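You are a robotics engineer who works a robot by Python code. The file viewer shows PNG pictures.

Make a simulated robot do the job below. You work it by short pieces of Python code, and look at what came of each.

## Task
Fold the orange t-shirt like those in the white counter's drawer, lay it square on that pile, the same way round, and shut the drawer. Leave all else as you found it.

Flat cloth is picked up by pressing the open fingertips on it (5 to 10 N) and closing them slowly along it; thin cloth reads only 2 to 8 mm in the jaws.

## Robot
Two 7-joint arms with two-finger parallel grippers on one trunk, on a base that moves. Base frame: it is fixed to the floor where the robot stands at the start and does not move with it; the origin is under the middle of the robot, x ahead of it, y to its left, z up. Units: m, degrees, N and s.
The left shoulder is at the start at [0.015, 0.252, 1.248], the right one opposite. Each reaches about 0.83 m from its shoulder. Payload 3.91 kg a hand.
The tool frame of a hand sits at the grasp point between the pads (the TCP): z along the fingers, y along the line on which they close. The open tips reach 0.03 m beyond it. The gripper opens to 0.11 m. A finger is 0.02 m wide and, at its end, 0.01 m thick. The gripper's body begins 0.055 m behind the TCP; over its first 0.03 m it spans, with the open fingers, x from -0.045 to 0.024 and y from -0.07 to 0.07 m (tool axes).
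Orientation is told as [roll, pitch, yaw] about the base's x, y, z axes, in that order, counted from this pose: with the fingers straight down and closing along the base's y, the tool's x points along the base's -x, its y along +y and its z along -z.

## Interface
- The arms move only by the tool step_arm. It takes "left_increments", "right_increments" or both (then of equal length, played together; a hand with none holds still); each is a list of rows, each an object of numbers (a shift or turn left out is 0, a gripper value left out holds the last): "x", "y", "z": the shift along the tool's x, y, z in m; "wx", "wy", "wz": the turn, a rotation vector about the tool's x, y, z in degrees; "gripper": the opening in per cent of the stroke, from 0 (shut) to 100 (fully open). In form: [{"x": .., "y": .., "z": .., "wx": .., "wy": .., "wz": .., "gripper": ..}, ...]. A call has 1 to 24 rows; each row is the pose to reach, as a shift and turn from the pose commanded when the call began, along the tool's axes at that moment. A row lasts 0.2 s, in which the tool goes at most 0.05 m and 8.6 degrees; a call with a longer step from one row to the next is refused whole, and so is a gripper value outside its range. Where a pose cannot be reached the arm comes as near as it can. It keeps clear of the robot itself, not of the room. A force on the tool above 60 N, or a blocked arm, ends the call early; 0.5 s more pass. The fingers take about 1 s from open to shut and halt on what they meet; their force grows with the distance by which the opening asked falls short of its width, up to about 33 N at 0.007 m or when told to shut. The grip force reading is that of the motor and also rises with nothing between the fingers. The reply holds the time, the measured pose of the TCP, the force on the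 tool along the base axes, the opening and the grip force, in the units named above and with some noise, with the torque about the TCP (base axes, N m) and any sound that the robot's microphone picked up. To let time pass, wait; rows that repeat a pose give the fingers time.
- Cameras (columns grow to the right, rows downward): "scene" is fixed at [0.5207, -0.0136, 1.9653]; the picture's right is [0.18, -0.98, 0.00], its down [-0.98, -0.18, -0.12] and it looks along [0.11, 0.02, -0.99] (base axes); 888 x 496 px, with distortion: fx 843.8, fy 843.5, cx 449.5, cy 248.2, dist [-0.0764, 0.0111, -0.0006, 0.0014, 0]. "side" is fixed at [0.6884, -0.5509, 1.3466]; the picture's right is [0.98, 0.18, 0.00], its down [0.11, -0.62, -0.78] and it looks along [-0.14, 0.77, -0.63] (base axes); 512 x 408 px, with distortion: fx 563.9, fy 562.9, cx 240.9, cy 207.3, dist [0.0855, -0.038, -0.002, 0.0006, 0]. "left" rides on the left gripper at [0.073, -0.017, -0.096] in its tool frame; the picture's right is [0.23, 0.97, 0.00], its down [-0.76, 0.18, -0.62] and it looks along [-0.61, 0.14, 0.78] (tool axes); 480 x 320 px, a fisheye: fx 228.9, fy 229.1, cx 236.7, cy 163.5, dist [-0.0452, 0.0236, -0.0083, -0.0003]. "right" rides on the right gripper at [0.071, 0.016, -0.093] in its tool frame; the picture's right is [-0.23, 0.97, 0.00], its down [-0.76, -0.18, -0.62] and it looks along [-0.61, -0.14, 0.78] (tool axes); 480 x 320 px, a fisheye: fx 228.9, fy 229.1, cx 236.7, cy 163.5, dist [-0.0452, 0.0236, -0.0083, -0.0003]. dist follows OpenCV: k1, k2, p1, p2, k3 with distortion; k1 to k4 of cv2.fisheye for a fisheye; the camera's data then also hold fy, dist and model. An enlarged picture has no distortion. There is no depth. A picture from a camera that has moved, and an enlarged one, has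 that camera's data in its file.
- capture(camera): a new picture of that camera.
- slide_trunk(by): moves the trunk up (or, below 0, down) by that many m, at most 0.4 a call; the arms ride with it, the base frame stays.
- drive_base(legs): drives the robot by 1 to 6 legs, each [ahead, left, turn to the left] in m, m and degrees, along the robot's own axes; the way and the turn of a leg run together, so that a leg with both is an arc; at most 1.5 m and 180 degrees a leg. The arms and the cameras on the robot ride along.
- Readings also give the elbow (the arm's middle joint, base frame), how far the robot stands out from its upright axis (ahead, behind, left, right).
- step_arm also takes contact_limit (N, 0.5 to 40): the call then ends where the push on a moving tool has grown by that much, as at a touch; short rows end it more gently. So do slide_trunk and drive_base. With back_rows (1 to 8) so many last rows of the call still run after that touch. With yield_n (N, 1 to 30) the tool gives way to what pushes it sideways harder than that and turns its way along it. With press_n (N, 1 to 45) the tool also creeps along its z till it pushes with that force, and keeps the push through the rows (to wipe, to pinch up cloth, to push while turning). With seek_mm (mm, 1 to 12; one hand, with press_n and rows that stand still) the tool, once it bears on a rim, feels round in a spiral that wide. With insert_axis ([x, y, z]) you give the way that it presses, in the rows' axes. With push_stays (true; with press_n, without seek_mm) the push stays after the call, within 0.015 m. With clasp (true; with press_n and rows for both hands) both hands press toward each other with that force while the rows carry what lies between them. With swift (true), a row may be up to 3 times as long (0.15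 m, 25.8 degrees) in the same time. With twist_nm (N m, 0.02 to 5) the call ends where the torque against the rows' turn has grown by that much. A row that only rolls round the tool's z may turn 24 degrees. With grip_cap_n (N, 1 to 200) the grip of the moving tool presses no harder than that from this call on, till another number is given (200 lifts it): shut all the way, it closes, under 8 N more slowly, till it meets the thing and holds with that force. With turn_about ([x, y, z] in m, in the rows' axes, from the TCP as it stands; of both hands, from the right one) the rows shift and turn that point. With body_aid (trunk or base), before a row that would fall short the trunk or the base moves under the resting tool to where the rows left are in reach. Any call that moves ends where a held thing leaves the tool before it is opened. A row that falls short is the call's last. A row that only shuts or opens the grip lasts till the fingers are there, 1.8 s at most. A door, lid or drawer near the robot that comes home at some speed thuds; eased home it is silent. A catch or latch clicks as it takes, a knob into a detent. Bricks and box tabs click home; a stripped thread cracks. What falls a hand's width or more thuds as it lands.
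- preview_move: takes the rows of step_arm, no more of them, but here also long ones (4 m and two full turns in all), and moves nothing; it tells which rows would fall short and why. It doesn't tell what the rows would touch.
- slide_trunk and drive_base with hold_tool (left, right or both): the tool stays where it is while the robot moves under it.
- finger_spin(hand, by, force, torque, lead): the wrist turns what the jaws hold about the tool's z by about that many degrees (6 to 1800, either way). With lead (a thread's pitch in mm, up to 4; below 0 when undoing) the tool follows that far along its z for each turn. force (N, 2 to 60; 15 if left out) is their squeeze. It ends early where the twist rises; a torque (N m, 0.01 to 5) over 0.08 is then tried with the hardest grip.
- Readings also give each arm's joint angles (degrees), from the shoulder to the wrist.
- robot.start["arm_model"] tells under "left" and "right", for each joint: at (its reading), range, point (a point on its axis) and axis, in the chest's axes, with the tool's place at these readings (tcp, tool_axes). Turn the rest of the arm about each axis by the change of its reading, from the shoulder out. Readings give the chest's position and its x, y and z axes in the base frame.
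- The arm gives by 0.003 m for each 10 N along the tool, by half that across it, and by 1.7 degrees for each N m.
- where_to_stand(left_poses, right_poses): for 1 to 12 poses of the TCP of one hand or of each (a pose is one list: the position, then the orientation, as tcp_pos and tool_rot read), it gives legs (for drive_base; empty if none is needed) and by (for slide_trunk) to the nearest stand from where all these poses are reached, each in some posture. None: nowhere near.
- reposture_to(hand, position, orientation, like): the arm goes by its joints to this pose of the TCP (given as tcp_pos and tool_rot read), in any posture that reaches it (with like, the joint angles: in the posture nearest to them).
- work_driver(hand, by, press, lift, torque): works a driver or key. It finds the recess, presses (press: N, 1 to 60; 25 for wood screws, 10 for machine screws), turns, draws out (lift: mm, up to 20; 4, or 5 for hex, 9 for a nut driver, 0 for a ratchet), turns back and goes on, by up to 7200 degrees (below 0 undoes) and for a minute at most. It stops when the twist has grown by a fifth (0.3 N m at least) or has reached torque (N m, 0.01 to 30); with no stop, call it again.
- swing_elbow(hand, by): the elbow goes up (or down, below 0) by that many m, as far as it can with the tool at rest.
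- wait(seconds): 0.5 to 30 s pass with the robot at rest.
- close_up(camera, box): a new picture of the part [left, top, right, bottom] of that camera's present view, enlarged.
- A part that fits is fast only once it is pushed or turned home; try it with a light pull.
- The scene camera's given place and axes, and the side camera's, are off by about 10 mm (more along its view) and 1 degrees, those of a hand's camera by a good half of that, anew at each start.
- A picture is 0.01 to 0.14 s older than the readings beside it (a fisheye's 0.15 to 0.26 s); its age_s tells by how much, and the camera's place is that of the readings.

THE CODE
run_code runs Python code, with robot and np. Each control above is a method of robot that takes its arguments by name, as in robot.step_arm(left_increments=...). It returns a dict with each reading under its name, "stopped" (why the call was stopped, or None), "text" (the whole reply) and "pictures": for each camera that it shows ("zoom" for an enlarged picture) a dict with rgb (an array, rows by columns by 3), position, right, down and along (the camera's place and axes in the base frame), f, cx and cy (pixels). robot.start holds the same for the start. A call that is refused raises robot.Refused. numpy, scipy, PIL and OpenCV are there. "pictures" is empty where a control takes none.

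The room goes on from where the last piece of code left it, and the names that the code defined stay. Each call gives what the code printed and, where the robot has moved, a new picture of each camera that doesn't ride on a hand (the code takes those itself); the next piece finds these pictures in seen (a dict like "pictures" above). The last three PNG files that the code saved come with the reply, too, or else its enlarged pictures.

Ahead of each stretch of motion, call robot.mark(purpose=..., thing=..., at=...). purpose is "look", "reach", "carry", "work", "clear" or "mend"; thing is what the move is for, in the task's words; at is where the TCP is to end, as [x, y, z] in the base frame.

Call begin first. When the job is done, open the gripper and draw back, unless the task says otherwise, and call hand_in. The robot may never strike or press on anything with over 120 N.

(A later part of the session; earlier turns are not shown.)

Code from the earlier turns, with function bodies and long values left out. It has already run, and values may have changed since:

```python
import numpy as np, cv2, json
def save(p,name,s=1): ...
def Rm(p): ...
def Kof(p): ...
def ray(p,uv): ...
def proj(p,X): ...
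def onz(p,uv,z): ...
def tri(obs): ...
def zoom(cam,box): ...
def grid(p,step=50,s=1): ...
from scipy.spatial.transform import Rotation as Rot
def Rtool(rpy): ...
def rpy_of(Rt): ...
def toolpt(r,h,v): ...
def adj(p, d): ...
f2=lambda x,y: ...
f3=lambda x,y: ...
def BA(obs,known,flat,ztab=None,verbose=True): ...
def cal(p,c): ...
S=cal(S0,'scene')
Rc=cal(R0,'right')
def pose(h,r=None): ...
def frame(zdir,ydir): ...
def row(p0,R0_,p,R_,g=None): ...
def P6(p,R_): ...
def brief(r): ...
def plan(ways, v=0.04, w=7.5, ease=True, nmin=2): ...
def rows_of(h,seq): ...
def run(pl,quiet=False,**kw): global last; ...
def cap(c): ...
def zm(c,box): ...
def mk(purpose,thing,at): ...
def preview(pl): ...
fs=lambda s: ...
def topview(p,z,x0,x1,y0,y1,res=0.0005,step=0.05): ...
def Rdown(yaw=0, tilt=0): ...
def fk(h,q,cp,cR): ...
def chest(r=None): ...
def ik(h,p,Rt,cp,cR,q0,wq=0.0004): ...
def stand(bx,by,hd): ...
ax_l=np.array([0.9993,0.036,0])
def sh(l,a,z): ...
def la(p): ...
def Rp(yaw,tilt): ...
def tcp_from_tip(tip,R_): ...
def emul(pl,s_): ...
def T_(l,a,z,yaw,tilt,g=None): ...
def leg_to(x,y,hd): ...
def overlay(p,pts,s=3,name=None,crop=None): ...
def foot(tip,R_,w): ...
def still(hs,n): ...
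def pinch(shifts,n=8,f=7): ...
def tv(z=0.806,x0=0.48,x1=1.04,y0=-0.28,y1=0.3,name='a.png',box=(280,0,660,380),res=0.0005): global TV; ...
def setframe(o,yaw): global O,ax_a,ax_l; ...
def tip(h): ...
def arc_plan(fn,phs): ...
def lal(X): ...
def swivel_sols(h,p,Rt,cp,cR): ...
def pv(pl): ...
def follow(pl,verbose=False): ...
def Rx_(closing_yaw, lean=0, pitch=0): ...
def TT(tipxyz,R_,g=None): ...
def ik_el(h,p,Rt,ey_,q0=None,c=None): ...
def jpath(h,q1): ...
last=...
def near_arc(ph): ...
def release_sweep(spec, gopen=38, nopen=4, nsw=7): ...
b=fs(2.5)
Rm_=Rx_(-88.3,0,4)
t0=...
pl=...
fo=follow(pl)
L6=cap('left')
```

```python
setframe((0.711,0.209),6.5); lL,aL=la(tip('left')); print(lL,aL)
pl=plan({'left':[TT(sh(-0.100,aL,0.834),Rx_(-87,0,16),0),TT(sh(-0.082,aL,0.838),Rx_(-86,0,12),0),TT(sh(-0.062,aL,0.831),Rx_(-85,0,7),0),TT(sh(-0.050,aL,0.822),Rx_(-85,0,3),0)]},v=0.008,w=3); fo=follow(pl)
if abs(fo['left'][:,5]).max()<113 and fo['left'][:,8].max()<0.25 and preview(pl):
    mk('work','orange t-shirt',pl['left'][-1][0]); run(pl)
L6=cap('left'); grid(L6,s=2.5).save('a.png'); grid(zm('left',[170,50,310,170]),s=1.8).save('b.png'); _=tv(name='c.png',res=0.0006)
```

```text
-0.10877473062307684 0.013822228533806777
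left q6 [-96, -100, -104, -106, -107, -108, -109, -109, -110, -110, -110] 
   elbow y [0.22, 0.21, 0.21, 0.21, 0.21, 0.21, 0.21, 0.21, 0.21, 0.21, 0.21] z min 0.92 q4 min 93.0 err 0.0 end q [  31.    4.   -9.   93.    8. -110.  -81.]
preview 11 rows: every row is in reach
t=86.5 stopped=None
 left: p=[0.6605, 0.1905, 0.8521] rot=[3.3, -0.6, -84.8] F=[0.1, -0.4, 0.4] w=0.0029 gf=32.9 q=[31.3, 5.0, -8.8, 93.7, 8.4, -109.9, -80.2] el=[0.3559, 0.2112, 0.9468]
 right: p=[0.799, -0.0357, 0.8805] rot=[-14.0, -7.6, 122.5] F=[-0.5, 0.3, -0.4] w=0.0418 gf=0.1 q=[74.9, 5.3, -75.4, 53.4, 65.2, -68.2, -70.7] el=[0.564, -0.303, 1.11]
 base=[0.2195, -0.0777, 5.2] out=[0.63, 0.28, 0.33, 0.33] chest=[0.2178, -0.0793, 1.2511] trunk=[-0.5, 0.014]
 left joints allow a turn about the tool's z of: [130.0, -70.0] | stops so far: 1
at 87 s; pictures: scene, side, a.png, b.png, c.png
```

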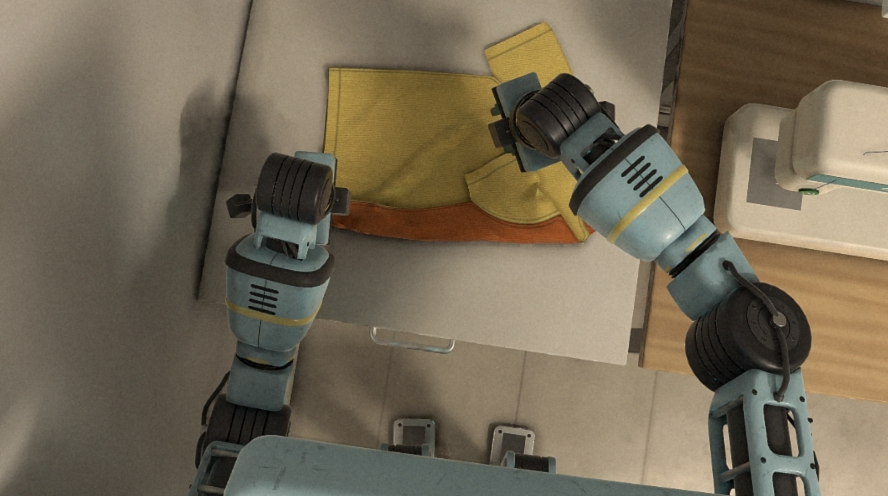

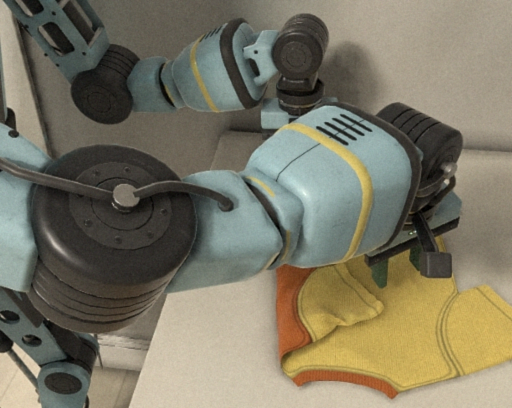

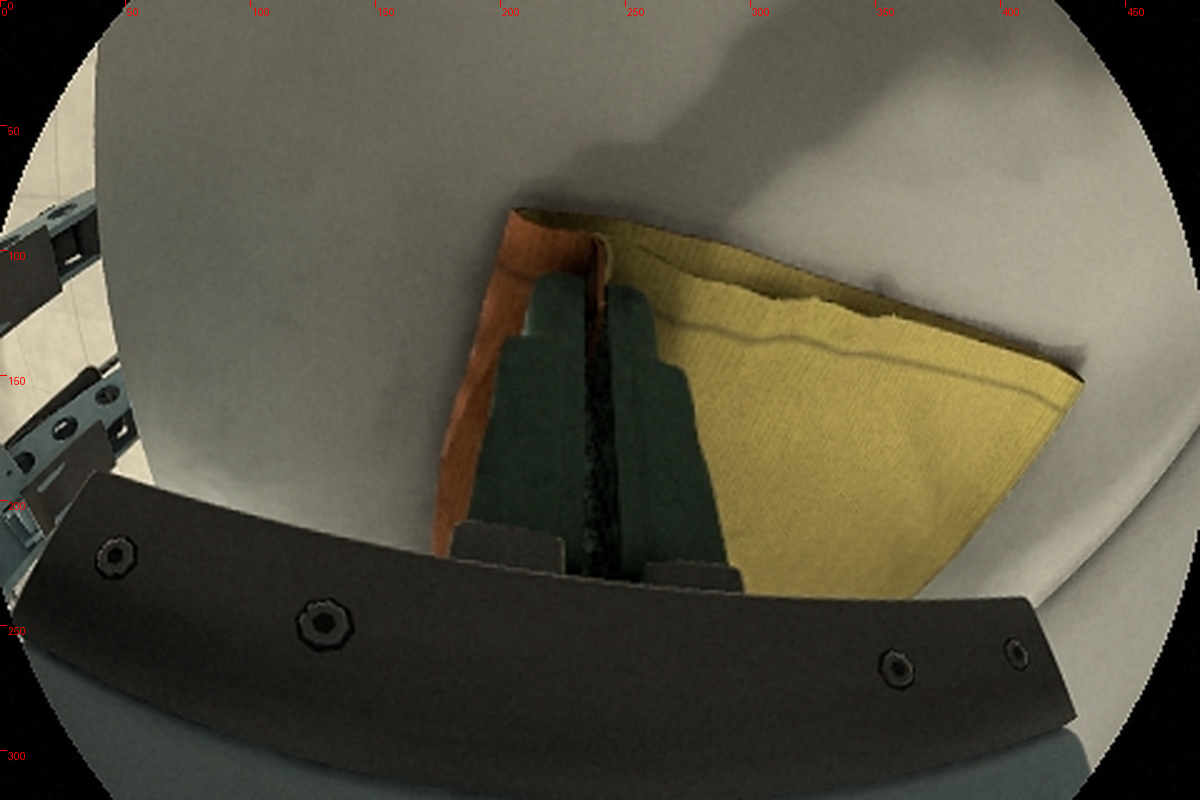

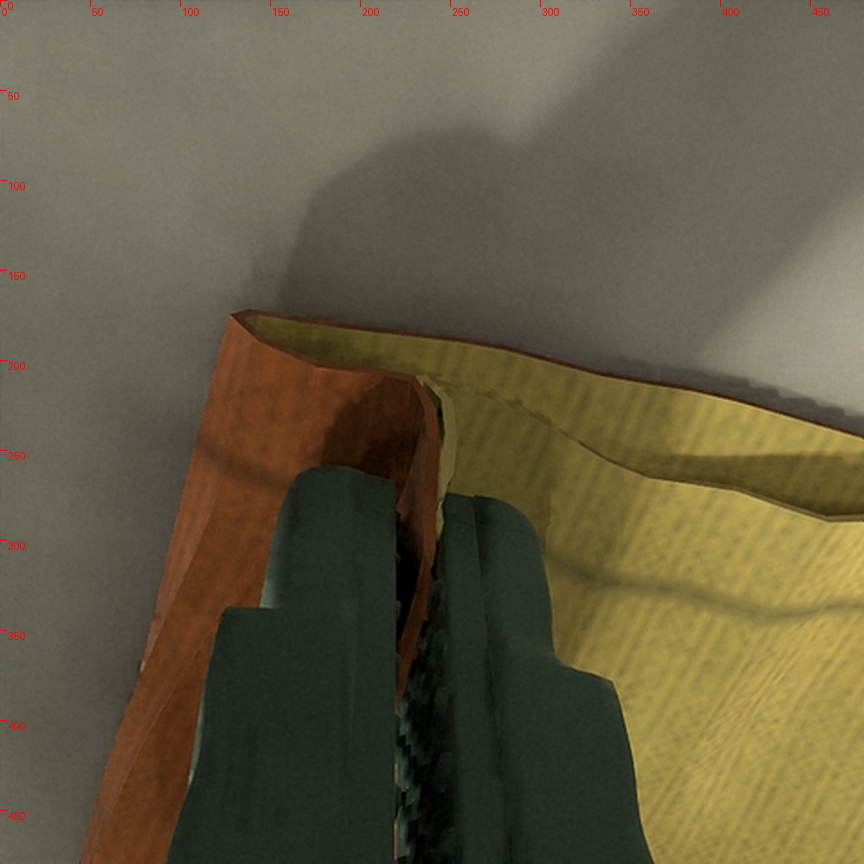

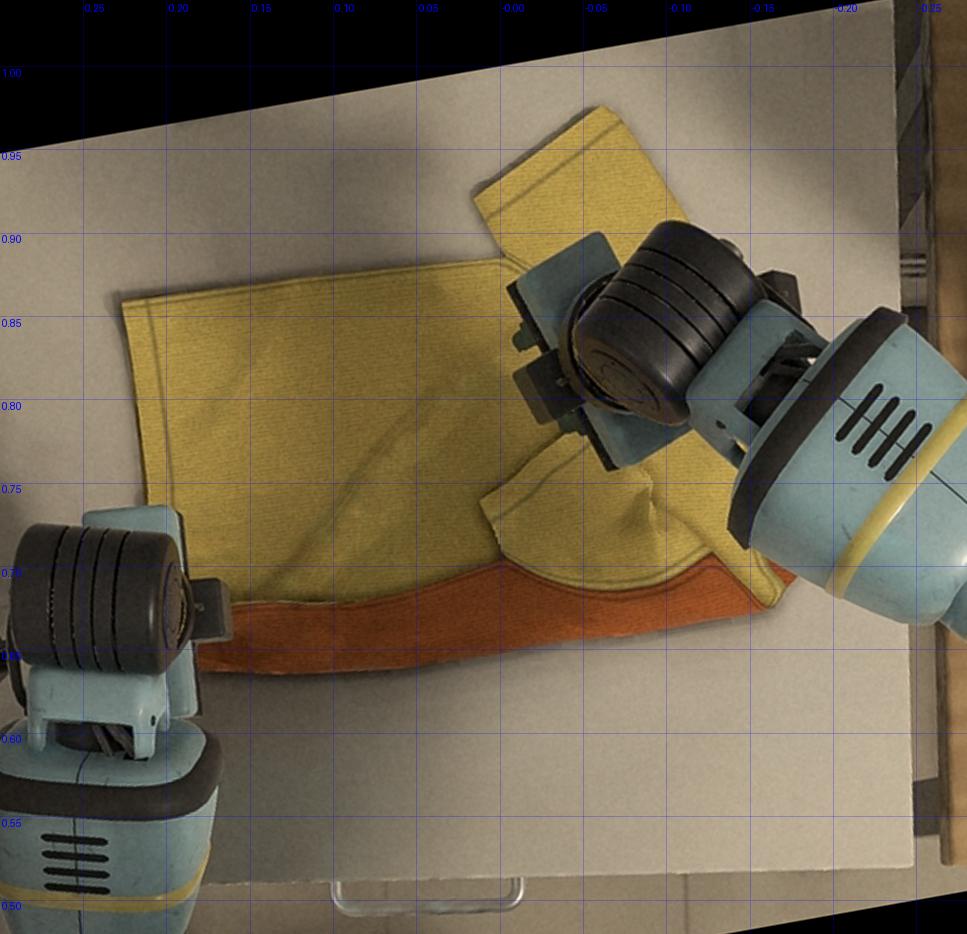

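```python
pl=release_sweep({'left':(1,0.02,0.821,0.032,6)},gopen=27,nopen=3,nsw=3); fo=follow(pl)
if abs(fo['left'][:,5]).max()<113 and fo['left'][:,8].max()<0.25 and preview(pl):
    mk('clear','orange t-shirt',pl['left'][-1][0]); run(pl)
L6=cap('left'); grid(L6,s=2.5).save('a.png')
def ride(s_):
    bx,by,hd=last['robot x, y, heading']; Rz=Rot.from_euler('z',s_[2]-hd,degrees=True).as_matrix()
    return {h:np.array([s_[0],s_[1],0])+Rz@(pose(h)[0]-[bx,by,0]) for h in ('left','right')}
for s_ in [(0.35,-0.09,7),(0.365,-0.10,9),(0.38,-0.10,7)]:
    print(s_,ride(s_))
    for h,(t_,R_) in (('left',(sh(0.13,0.017,0.805),Rx_(-83.5,0,0))),('right',([0.927,-0.039,0.805],Rp(127,0))),('right',([0.927,-0.039,0.82],Rp(127,0)))):
        p,_,_=TT(t_,R_); q,e,er,pts=ik(h,p,R_,*stand(*s_),last[h+'_joint angles']); print('  ',h,q.round(0),round(e,4),pts[3].round(3),np.linalg.norm(pts[5]-pts[1]).round(3))
```

```text
left q6 [-109, -109, -108, -106, -105, -103, -105, -106, -107] 
   elbow y [0.21, 0.21, 0.21, 0.21, 0.21, 0.21, 0.21, 0.21, 0.21] z min 0.95 q4 min 91.0 err 0.0 end q [  37.    5.   -9.   92.    8. -107.  -81.]
preview 9 rows: every row is in reach
t=88.7 stopped=None
 left: p=[0.7027, 0.1934, 0.8851] rot=[9.1, -0.6, -84.9] F=[0.2, -0.2, 0.2] w=0.0299 gf=0.0 q=[36.8, 4.4, -8.4, 91.3, 7.5, -107.4, -80.9] el=[0.3849, 0.21, 0.9619]
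 right: p=[0.7991, -0.0358, 0.8804] rot=[-14.0, -7.6, 122.5] F=[-0.3, 0.1, -0.4] w=0.0418 gf=0.1 q=[75.0, 5.3, -75.4, 53.4, 65.2, -68.2, -70.7] el=[0.564, -0.303, 1.11]
 base=[0.2195, -0.0777, 5.2] out=[0.63, 0.28, 0.33, 0.33] chest=[0.2179, -0.0793, 1.2511] trunk=[-0.5, 0.014]
 left joints allow a turn about the tool's z of: [120.0, -80.0] | stops so far: 1
(0.35, -0.09, 7) {'left': array([0.8244, 0.1961, 0.8851]), 'right': array([ 0.928 , -0.0299,  0.8804])}
   left [  43.    4.   -9.   71.    8. -103.  -83.] 0.0 [0.536 0.204 0.985] 0.557
   right [ 77. -16. -76.  11.  66. -71. -92.] 0.0038 [ 0.669 -0.186  1.132] 0.643
   right [ 79. -15. -76.  13.  66. -73. -91.] 0.001 [ 0.673 -0.188  1.138] 0.643
(0.365, -0.1, 9) {'left': array([0.8292, 0.2025, 0.8851]), 'right': array([ 0.9405, -0.0198,  0.8804])}
   left [  42.    4.  -10.   72.    8. -104.  -84.] 0.0 [0.537 0.198 0.982] 0.552
   right [ 75.  -7. -79.  30.  65. -75. -81.] 0.0001 [ 0.704 -0.232  1.115] 0.634
   right [ 76.  -5. -79.  34.  66. -77. -79.] 0.0 [ 0.71  -0.243  1.119] 0.629
(0.38, -0.1, 7) {'left': array([0.8544, 0.1861, 0.8851]), 'right': array([ 0.958 , -0.0399,  0.8804])}
   left [  38.    6.   -8.   80.    9. -106.  -84.] 0.0 [0.539 0.202 0.968] 0.53
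   right [ 75.  -7. -80.  34.  65. -76. -78.] 0.0 [ 0.712 -0.242  1.111] 0.63
   right [ 76.  -5. -80.  38.  65. -78. -76.] 0.0 [ 0.717 -0.252  1.116] 0.625
at 89 s; pictures: scene, side, a.png
```

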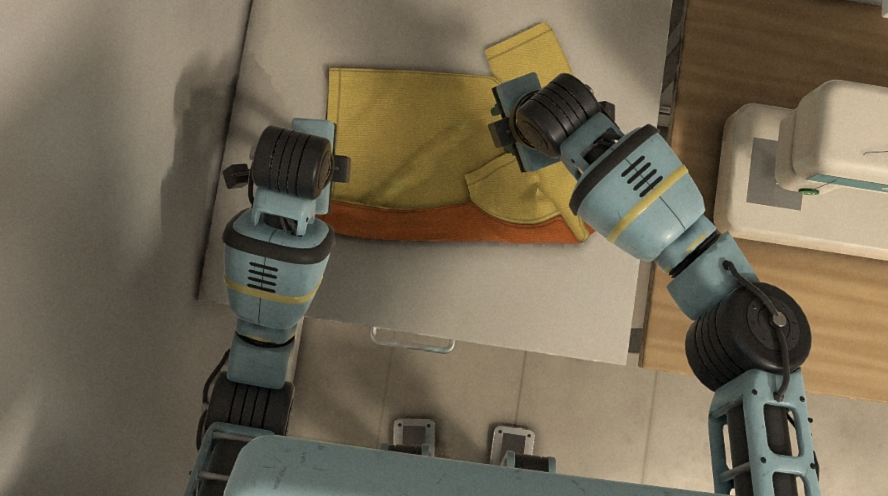

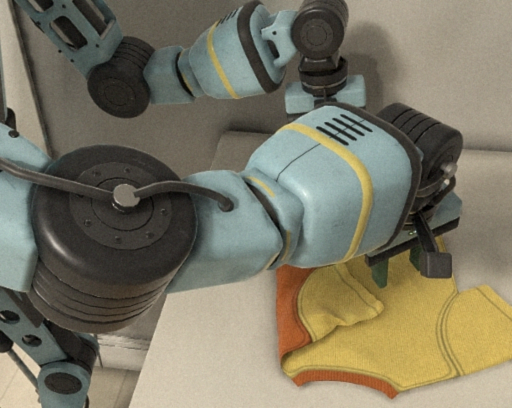

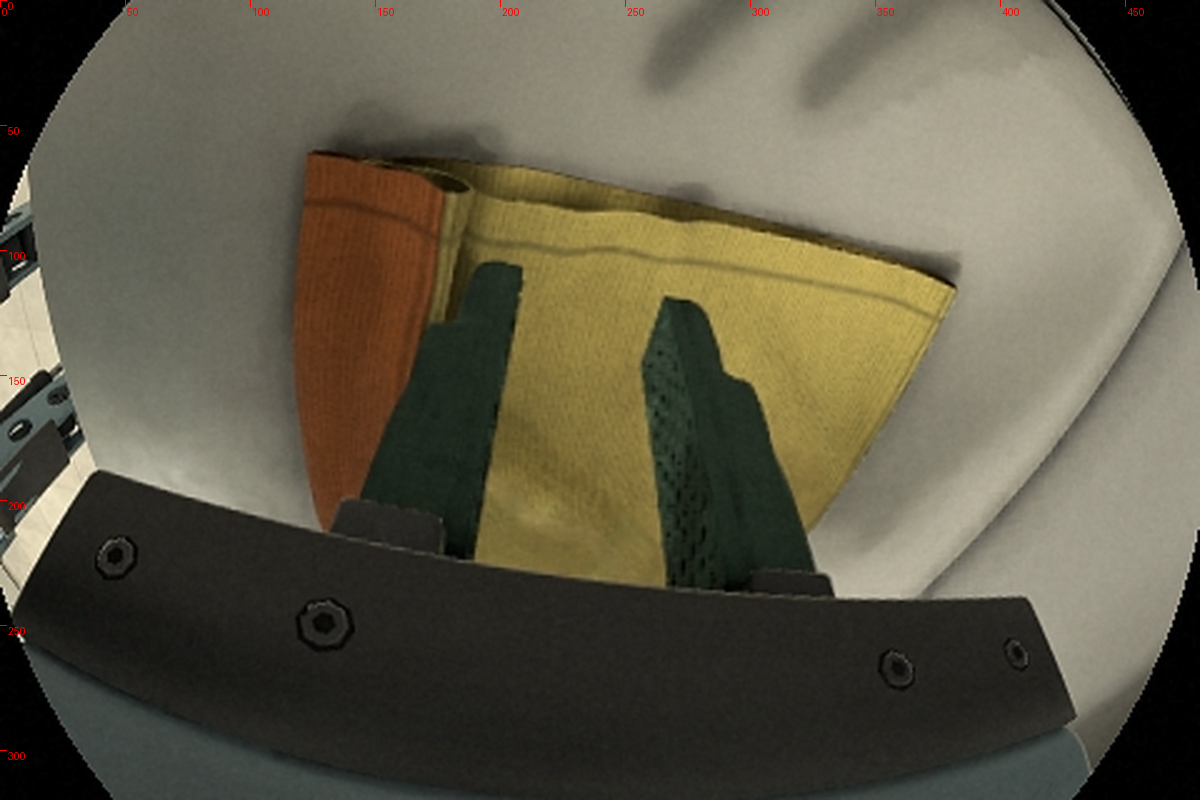

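```python
print('knob',tri([(S,(809,191)),(Rc,f3(203,850))]),'base corner',tri([(S,(717,232)),(Rc,f3(222,693))]))
for z_ in (0.95,1.0,1.05,1.1): print(z_,onz(S,[(796,165),(796,112),(830,82),(812,180)],z_).round(3).tolist())
def follow_at(h,seq,s_,q):
    rec=[]
    for p,R_,g in seq:
        q,e,er,pts=ik(h,np.array(p),R_,*stand(*s_),q); rec.append(np.r_[q[[2,3,5,6]],pts[3],e])
    print(h); print(np.array(rec).round(3))
s_=(0.37,-0.095,8)
lR,aR=la([0.921,-0.043]); print(lR,aR)
def far_right(ph):
    c=(1-np.cos(np.radians(ph)))/2; s=np.sin(np.radians(ph)); f=ph/180
    return TT(sh(lR+(0.005-lR)*c,aR,0.806+0.052*s**0.8+0.02*f),Rot.from_euler('y',-25*f,degrees=True).as_matrix()@Rp(127-60*c,0),0)
seq=[TT([0.927,-0.039,0.805],Rp(127,0))]+[far_right(p) for p in np.linspace(10,179.9,10)]
follow_at('right',seq,s_,np.array(last['right_joint angles']))
q,e,el=ik_el('right',*pose('right'),-0.22); print(q,el)
follow_at('right',seq,s_,q)
```

```text
knob (array([ 0.6918, -0.4522,  0.9716]), array([0.0867, 0.0867])) base corner (array([ 0.6182, -0.3585,  0.9388]), array([0.0956, 0.0956]))
0.95 [[0.796, -0.388, 0.95], [0.862, -0.38, 0.95], [0.908, -0.418, 0.95], [0.781, -0.41, 0.95]]
1.0 [[0.782, -0.37, 1.0], [0.845, -0.362, 1.0], [0.888, -0.398, 1.0], [0.768, -0.391, 1.0]]
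1.05 [[0.768, -0.351, 1.05], [0.828, -0.343, 1.05], [0.869, -0.377, 1.05], [0.755, -0.371, 1.05]]
1.1 [[0.754, -0.332, 1.1], [0.811, -0.325, 1.1], [0.85, -0.357, 1.1], [0.742, -0.351, 1.1]]
0.18012287982257094 0.27415278252176045
right
[[-79.297  32.103 -75.695 -79.918   0.706  -0.236   1.113   0.   ]
 [-79.922  44.912 -78.287 -72.697   0.715  -0.268   1.11    0.   ]
 [-80.205  56.494 -80.537 -62.654   0.72   -0.293   1.11    0.   ]
 [-80.101  67.73  -83.102 -49.878   0.722  -0.316   1.107   0.   ]
 [-79.661  78.334 -86.167 -35.318   0.719  -0.335   1.099   0.   ]
 [-79.09   87.879 -89.646 -20.217   0.713  -0.349   1.087   0.   ]
 [-78.703  95.95  -93.209  -5.888   0.703  -0.359   1.072   0.   ]
 [-78.833 102.193 -96.319   6.486   0.692  -0.365   1.055   0.   ]
 [-79.697 106.349 -98.366  16.041   0.679  -0.368   1.039   0.   ]
 [-81.332 108.264 -98.836  22.327   0.668  -0.37    1.026   0.   ]
 [-83.788 107.54  -97.086  25.283   0.66   -0.371   1.017   0.   ]]
[ 55.5212 -13.4987 -17.0078  53.5055  11.4745 -86.5422 -93.94  ] [ 0.4989 -0.22    1.0399]
right
[[ -21.213   32.098  -85.847  -93.881    0.67    -0.202    1.077    0.   ]
 [ -22.31    44.923  -92.232  -92.508    0.657   -0.213    1.051    0.   ]
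 [ -23.178   56.504  -97.219  -88.335    0.642   -0.219    1.031    0.   ]
 [ -23.775   67.739 -101.525  -81.96     0.622   -0.223    1.01     0.   ]
 [ -24.393   78.341 -104.915  -74.19     0.595   -0.224    0.99     0.   ]
 [ -25.361   87.883 -106.977  -65.802    0.564   -0.223    0.971    0.   ]
 [ -26.853   95.953 -107.371  -57.423    0.53    -0.222    0.956    0.   ]
 [ -28.778  102.194 -105.974  -49.557    0.495   -0.223    0.945    0.   ]
 [ -30.812  106.348 -102.959  -42.683    0.464   -0.227    0.938    0.   ]
 [ -32.582  108.261  -98.707  -37.289    0.439   -0.234    0.933    0.   ]
 [ -33.828  107.537  -93.194  -33.611    0.424   -0.244    0.929    0.   ]]
at 89 s; pictures: none, as the robot has not moved
```

```python
mk('reach','orange t-shirt',[0.945,-0.03,0.88])
last=robot.swing_elbow(hand='right',by=-0.065); brief(last)
last=robot.drive_base(legs=[leg_to(0.368,-0.095,8)]); brief(last)
L7=cap('left');R7=cap('right'); grid(L7,s=2.5).save('a.png'); grid(R7,s=2.5).save('b.png')
```

```text
t=90.3 stopped=None
 left: p=[0.7027, 0.1937, 0.8855] rot=[9.2, -0.6, -84.9] F=[0.1, -0.1, 0.2] w=0.0299 gf=0.1 q=[36.7, 4.4, -8.4, 91.2, 7.5, -107.3, -80.9] el=[0.3849, 0.2101, 0.9631]
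 right: p=[0.7991, -0.0362, 0.8808] rot=[-14.0, -7.7, 122.5] F=[-0.6, 0.3, -0.1] w=0.0418 gf=0.0 q=[59.6, -5.3, -35.5, 53.3, 29.5, -83.0, -84.8] el=[0.5198, -0.2569, 1.0498]
 base=[0.2195, -0.0777, 5.2] out=[0.63, 0.28, 0.33, 0.31] chest=[0.2174, -0.0791, 1.2514] trunk=[-0.5, 0.014]
 stops so far: 1
t=94.6 stopped=stopped in leg 1: the robot was blocked (the scanner: something stands in the base's way); the commanded pose is now the measured one
 left: p=[0.7631, 0.1962, 0.8851] rot=[9.1, -0.6, -83.6] F=[0.3, -0.1, 0.1] w=0.0299 gf=0.1 q=[36.7, 4.4, -8.4, 91.2, 7.5, -107.3, -80.9] el=[0.4451, 0.205, 0.963]
 right: p=[0.8651, -0.0307, 0.8805] rot=[-14.0, -7.6, 123.7] F=[-0.3, 0.6, -0.5] w=0.0418 gf=0.2 q=[59.7, -5.3, -35.7, 53.2, 29.6, -82.9, -84.6] el=[0.591, -0.258, 1.0509]
 base=[0.2907, -0.0869, 6.5] out=[0.63, 0.28, 0.33, 0.31] chest=[0.2844, -0.0877, 1.2516] trunk=[-0.5, 0.014]
 stops so far: 2 | stopped in leg 1: the robot was blocked (the scanner: something stands in the base's way); the commanded pose is now the measured one
at 95 s; pictures: scene, side, a.png, b.png
```

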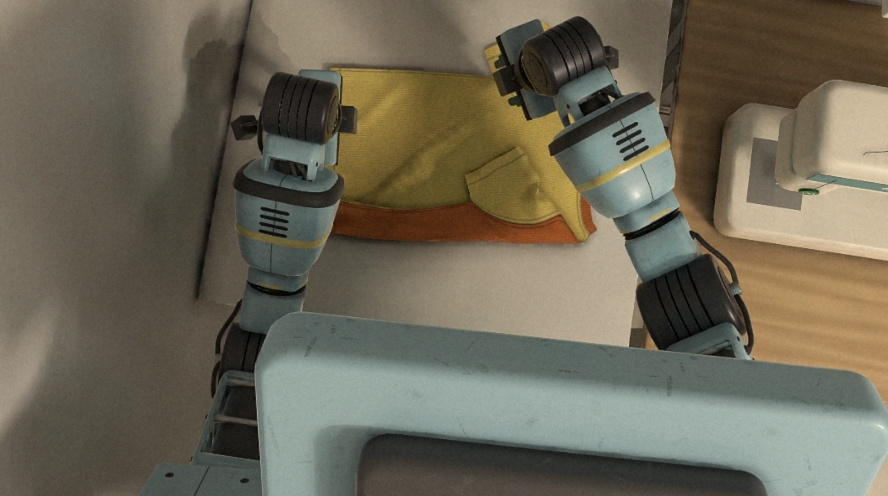

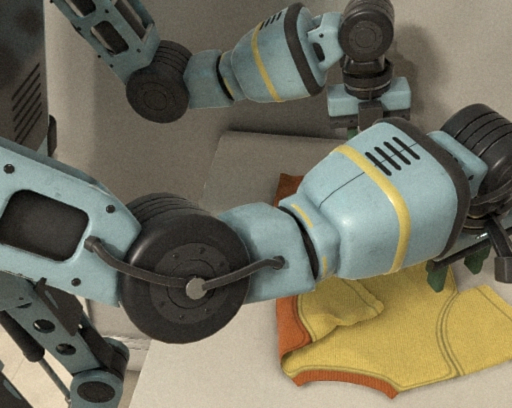

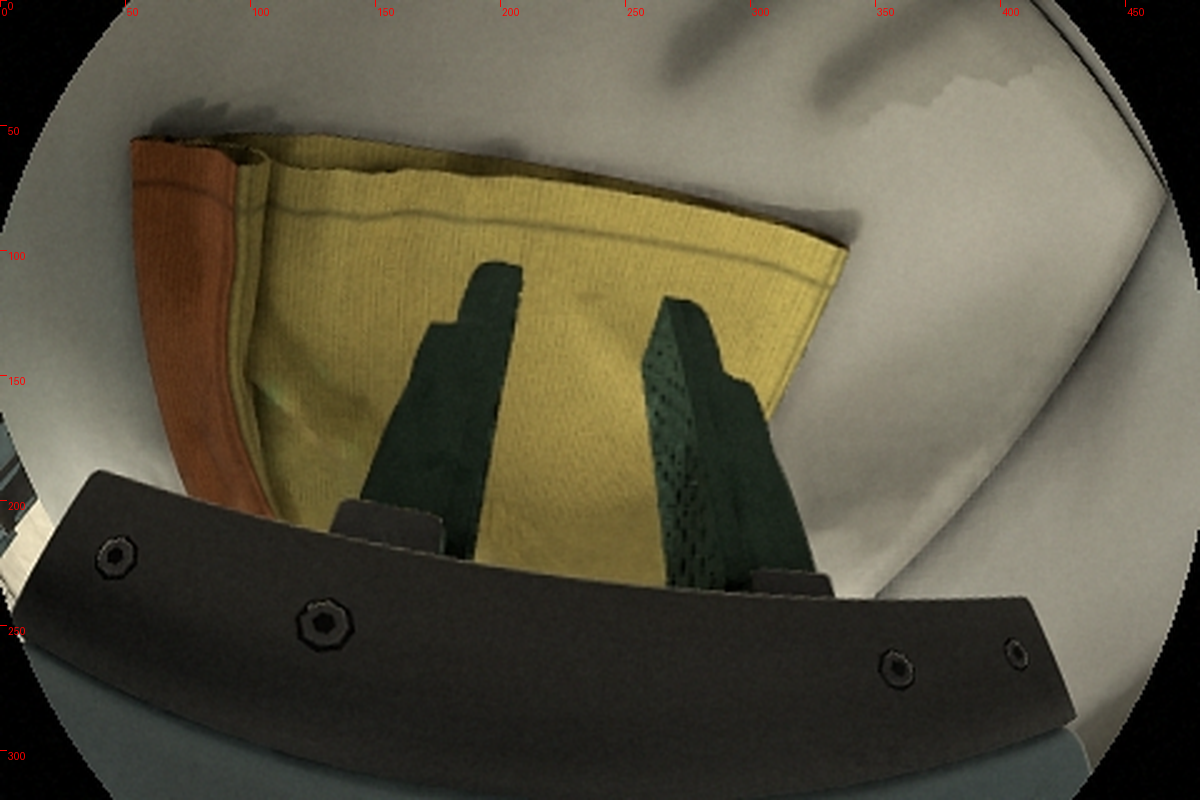

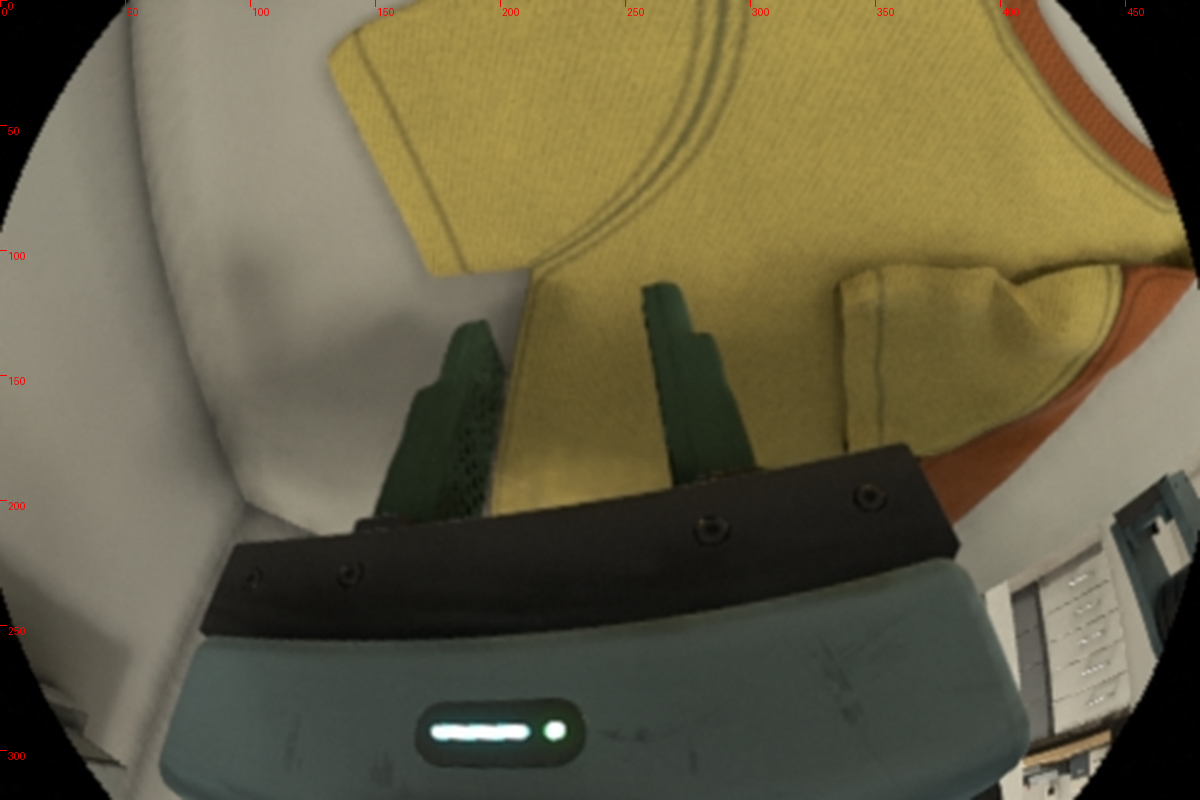

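```python
def pvt(pl):
    return robot.preview_move(**{h+'_increments':rows_of(h,s) for h,s in pl.items()})['text'].split('; with body_aid')[0]
for t_ in ([0.927,-0.039,0.805],[0.91,-0.05,0.805],[0.895,-0.06,0.805]):
    print(t_,pvt({'right':[TT(t_,Rp(127,0))]}))
    print('  lean',pvt({'right':[TT(t_,Rp(96,25))]}))
print(pvt({'left':[TT(sh(0.13,0.017,0.805),Rx_(-83.5,0,0))]}))
print(robot.where_to_stand(left_poses=[P6(*TT(sh(0.13,0.017,0.805),Rx_(-83.5,0,0))[:2])],right_poses=[P6(*TT([0.927,-0.039,0.805],Rp(127,0))[:2])])['text'])
_=tv(name='c.png',res=0.0006)
```

```text
[0.927, -0.039, 0.805] right hand would fall short: row 1 (row 1: the arm is stretched; short by 0.044 m and 9.0 degrees; the last pose is in reach with the trunk moved by -0.1 m
  lean right hand would fall short: row 1 (row 1: the arm is stretched; short by 0.039 m and 15.0 degrees; the last pose is in reach with the trunk moved by -0.15 m
[0.91, -0.05, 0.805] right hand would fall short: row 1 (row 1: the arm is stretched; short by 0.031 m and 8.0 degrees; the last pose is in reach with the trunk moved by -0.15 m
  lean right hand would fall short: row 1 (row 1: the arm is stretched; short by 0.024 m and 10.0 degrees; the last pose is in reach with the trunk moved by -0.1 m
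[0.895, -0.06, 0.805] right hand would fall short: row 1 (row 1: the arm is stretched; short by 0.02 m and 5.0 degrees; the last pose is in reach with the trunk moved by -0.1 m
  lean right hand would fall short: row 1 (row 1: the arm is stretched; short by 0.006 m and 3.0 degrees; the last pose is in reach with the trunk moved by -0.1 m
every row is in reach
legs: []
by: -0.3
at 95 s; pictures: scene, side, c.png
```

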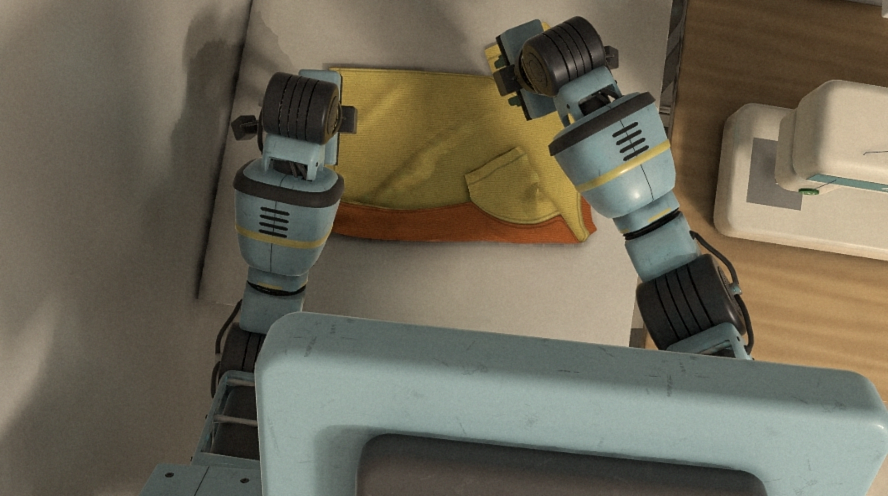

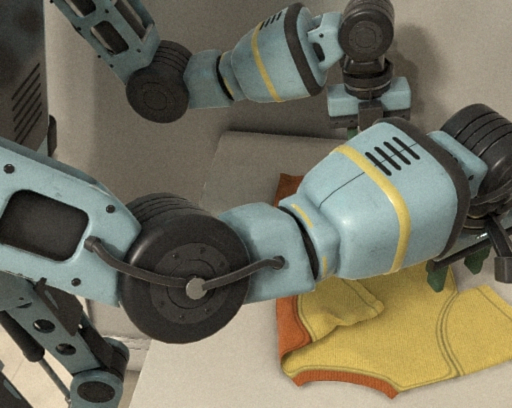

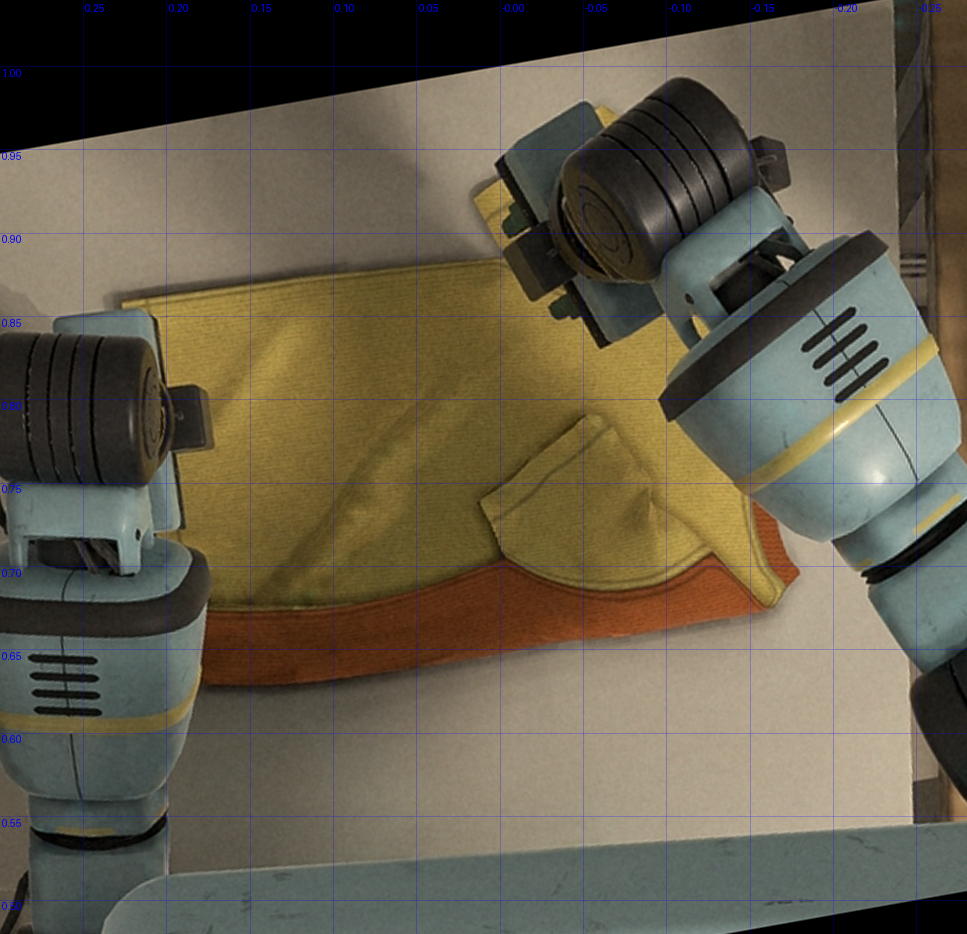

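```python
hemF=onz(L7,[b(849,249),b(765,418),b(132,139),b(185,490)],0.806); print(hemF,lal(hemF))
cuffF=onz(R7,[b(328,65),b(431,276),b(533,268),b(492,510)],0.806); print(cuffF,lal(cuffF))
el_=la(hemF[0])[0]*0.7+la(hemF[1])[0]*0.3; ea_=la(hemF[0])[1]
OPL=24.5
cL_=sh(el_-0.006-0.0135,ea_+0.017,0)
Rv=Rx_(-83.5,0,0)
pl=plan({'left':[TT(cL_+[-0.012,-0.002,0.84],Rx_(-83.5,0,4),OPL),TT(cL_+[0,0,0.8205],Rv,OPL)]},v=0.025,w=5); fo=follow(pl)
if abs(fo['left'][:,5]).max()<113 and fo['left'][:,8].max()<0.25 and preview(pl):
    mk('reach','orange t-shirt',pl['left'][-1][0]); run(pl)
    L7=cap('left'); overlay(L7,foot(cL_,Rv,last['left_grip_width']),name='a.png')
```

```text
[[0.8654 0.2242 0.806 ]
 [0.8735 0.1445 0.806 ]
 [0.6266 0.2064 0.806 ]
 [0.6332 0.0507 0.806 ]] [[0.155, 0.002], [0.154, 0.082], [-0.084, -0.007], [-0.095, 0.148]]
[[ 0.9777 -0.0567  0.806 ]
 [ 0.9249  0.0181  0.806 ]
 [ 0.888  -0.003   0.806 ]
 [ 0.8672  0.1781  0.806 ]] [[0.235, 0.294], [0.191, 0.214], [0.152, 0.231], [0.152, 0.048]]
left q6 [-107, -104, -101, -97, -95] 
   elbow y [0.2, 0.2, 0.2, 0.2, 0.2] z min 0.97 q4 min 47.0 err 0.0 end q [ 58.   1.  -9.  47.   8. -95. -84.]
preview 5 rows: every row is in reach
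t=95.9 stopped=None
 left: p=[0.8475, 0.2048, 0.8507] rot=[0.1, -0.1, -83.5] F=[-0.2, 0.0, 0.3] w=0.027 gf=0.0 q=[58.1, 1.6, -9.8, 47.6, 8.4, -94.6, -83.9] el=[0.5389, 0.199, 1.0451]
 right: p=[0.865, -0.0306, 0.8804] rot=[-14.0, -7.6, 123.7] F=[-0.6, 0.6, -0.3] w=0.0418 gf=0.0 q=[59.7, -5.3, -35.7, 53.2, 29.6, -82.9, -84.6] el=[0.591, -0.258, 1.0509]
 base=[0.2907, -0.0869, 6.5] out=[0.64, 0.28, 0.33, 0.31] chest=[0.2844, -0.0877, 1.2516] trunk=[-0.5, 0.014]
 left joints allow a turn about the tool's z of: [100.0, -270.0] | stops so far: 2
at 96 s; pictures: scene, side, a.png
```

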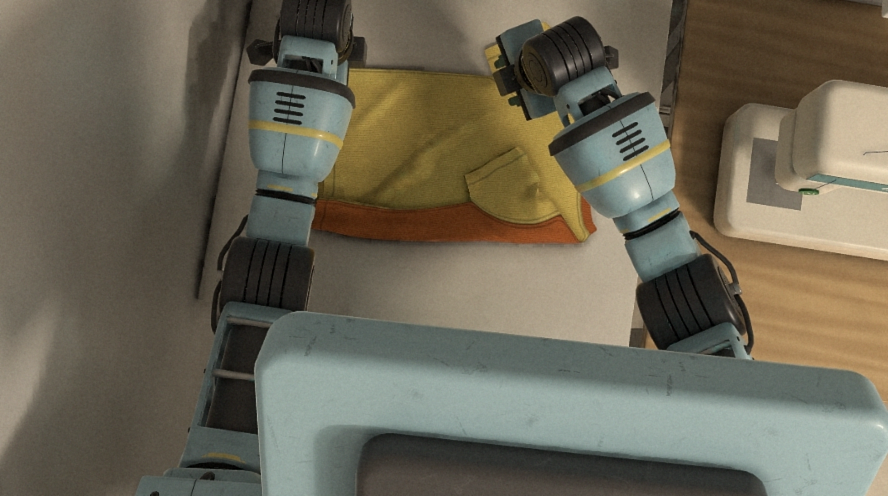

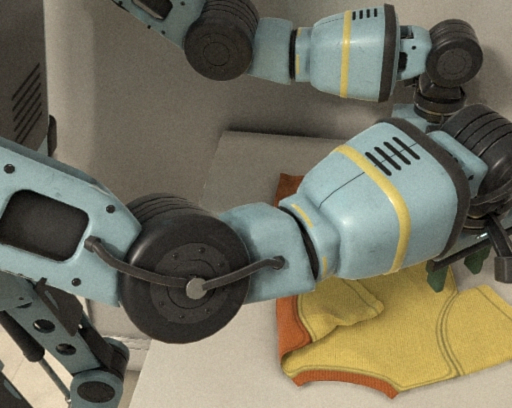

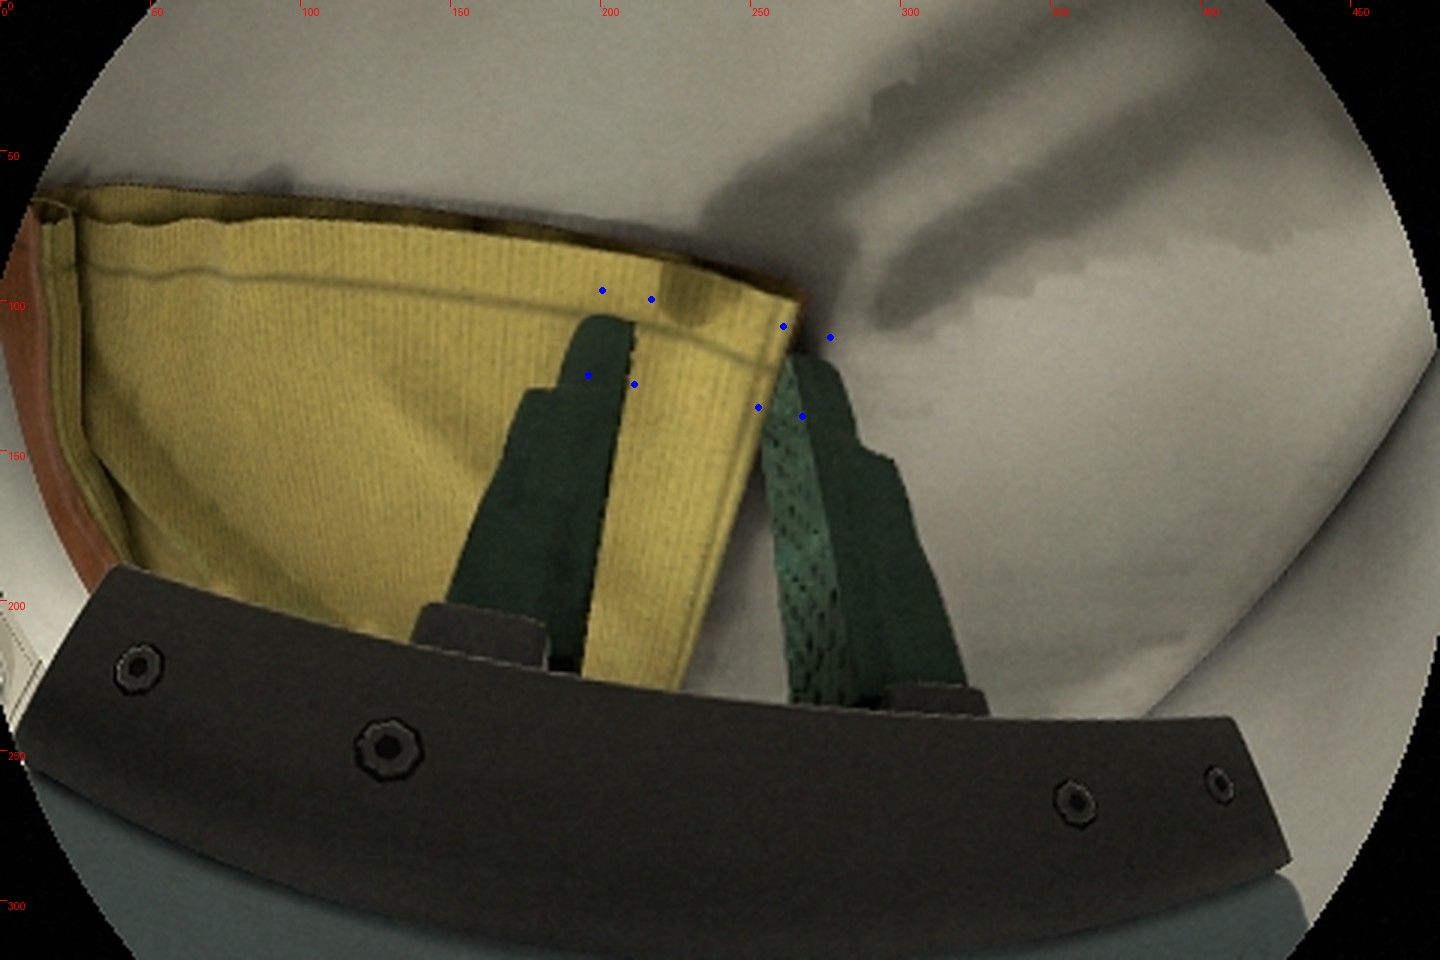

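```python
cL2=cL_-0.003*ax_l
mk('reach','orange t-shirt',cL2+[0,0,0.835])
run(plan({'left':[TT(cL2+[0,0,0.8095],Rv,OPL)]},v=0.008),quiet=True)
run(still(('left',),5),press_n=7)
pinch({'left':-0.0115},n=7)
grid(zm('left',[170,50,310,170]),s=1.8).save('a.png'); _=tv(name='c.png',res=0.0006); print(lal(tip('left')))
```

```text
t=98.1 stopped=None
 left: p=[0.8447, 0.2052, 0.8363] rot=[0.1, 0.0, -83.5] F=[-1.0, 0.3, 7.1] w=0.027 gf=0.1 q=[57.6, 1.5, -10.0, 45.9, 8.3, -92.3, -84.0] el=[0.5371, 0.199, 1.043]
 right: p=[0.8644, -0.031, 0.8803] rot=[-14.0, -7.6, 123.7] F=[-0.6, 0.3, 0.0] w=0.0418 gf=0.0 q=[59.7, -5.3, -35.7, 53.1, 29.6, -82.8, -84.6] el=[0.591, -0.258, 1.0509]
 base=[0.2907, -0.0869, 6.5] out=[0.64, 0.28, 0.33, 0.31] chest=[0.2835, -0.088, 1.2517] trunk=[-0.5, 0.014]
 left_mean force: [-0.54, 0.03, 4.74] | right_mean force: [-0.6, 0.44, -0.17] | left joints allow a turn about the tool's z of: [100.0, -270.0] | stops so far: 2
t=100.1 stopped=None
 left: p=[0.8355, 0.2038, 0.8364] rot=[0.4, 0.0, -83.7] F=[2.2, 0.1, 6.5] w=0.0025 gf=24.8 q=[54.7, 2.0, -10.1, 51.4, 8.4, -94.5, -83.6] el=[0.5259, 0.2001, 1.0299]
 right: p=[0.8649, -0.0311, 0.8808] rot=[-14.0, -7.6, 123.7] F=[-0.8, 0.1, -0.1] w=0.0418 gf=0.1 q=[59.7, -5.3, -35.7, 53.1, 29.6, -82.9, -84.6] el=[0.591, -0.258, 1.0509]
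 base=[0.2907, -0.0869, 6.5] out=[0.63, 0.28, 0.33, 0.31] chest=[0.2839, -0.0881, 1.2517] trunk=[-0.5, 0.014]
 left_mean force: [2.38, 0.19, 6.49] | right_mean force: [-0.82, 0.2, -0.16] | left joints allow a turn about the tool's z of: [100.0, -250.0] | stops so far: 2
[[0.123, 0.019]]
at 100 s; pictures: scene, side, a.png, c.png
```

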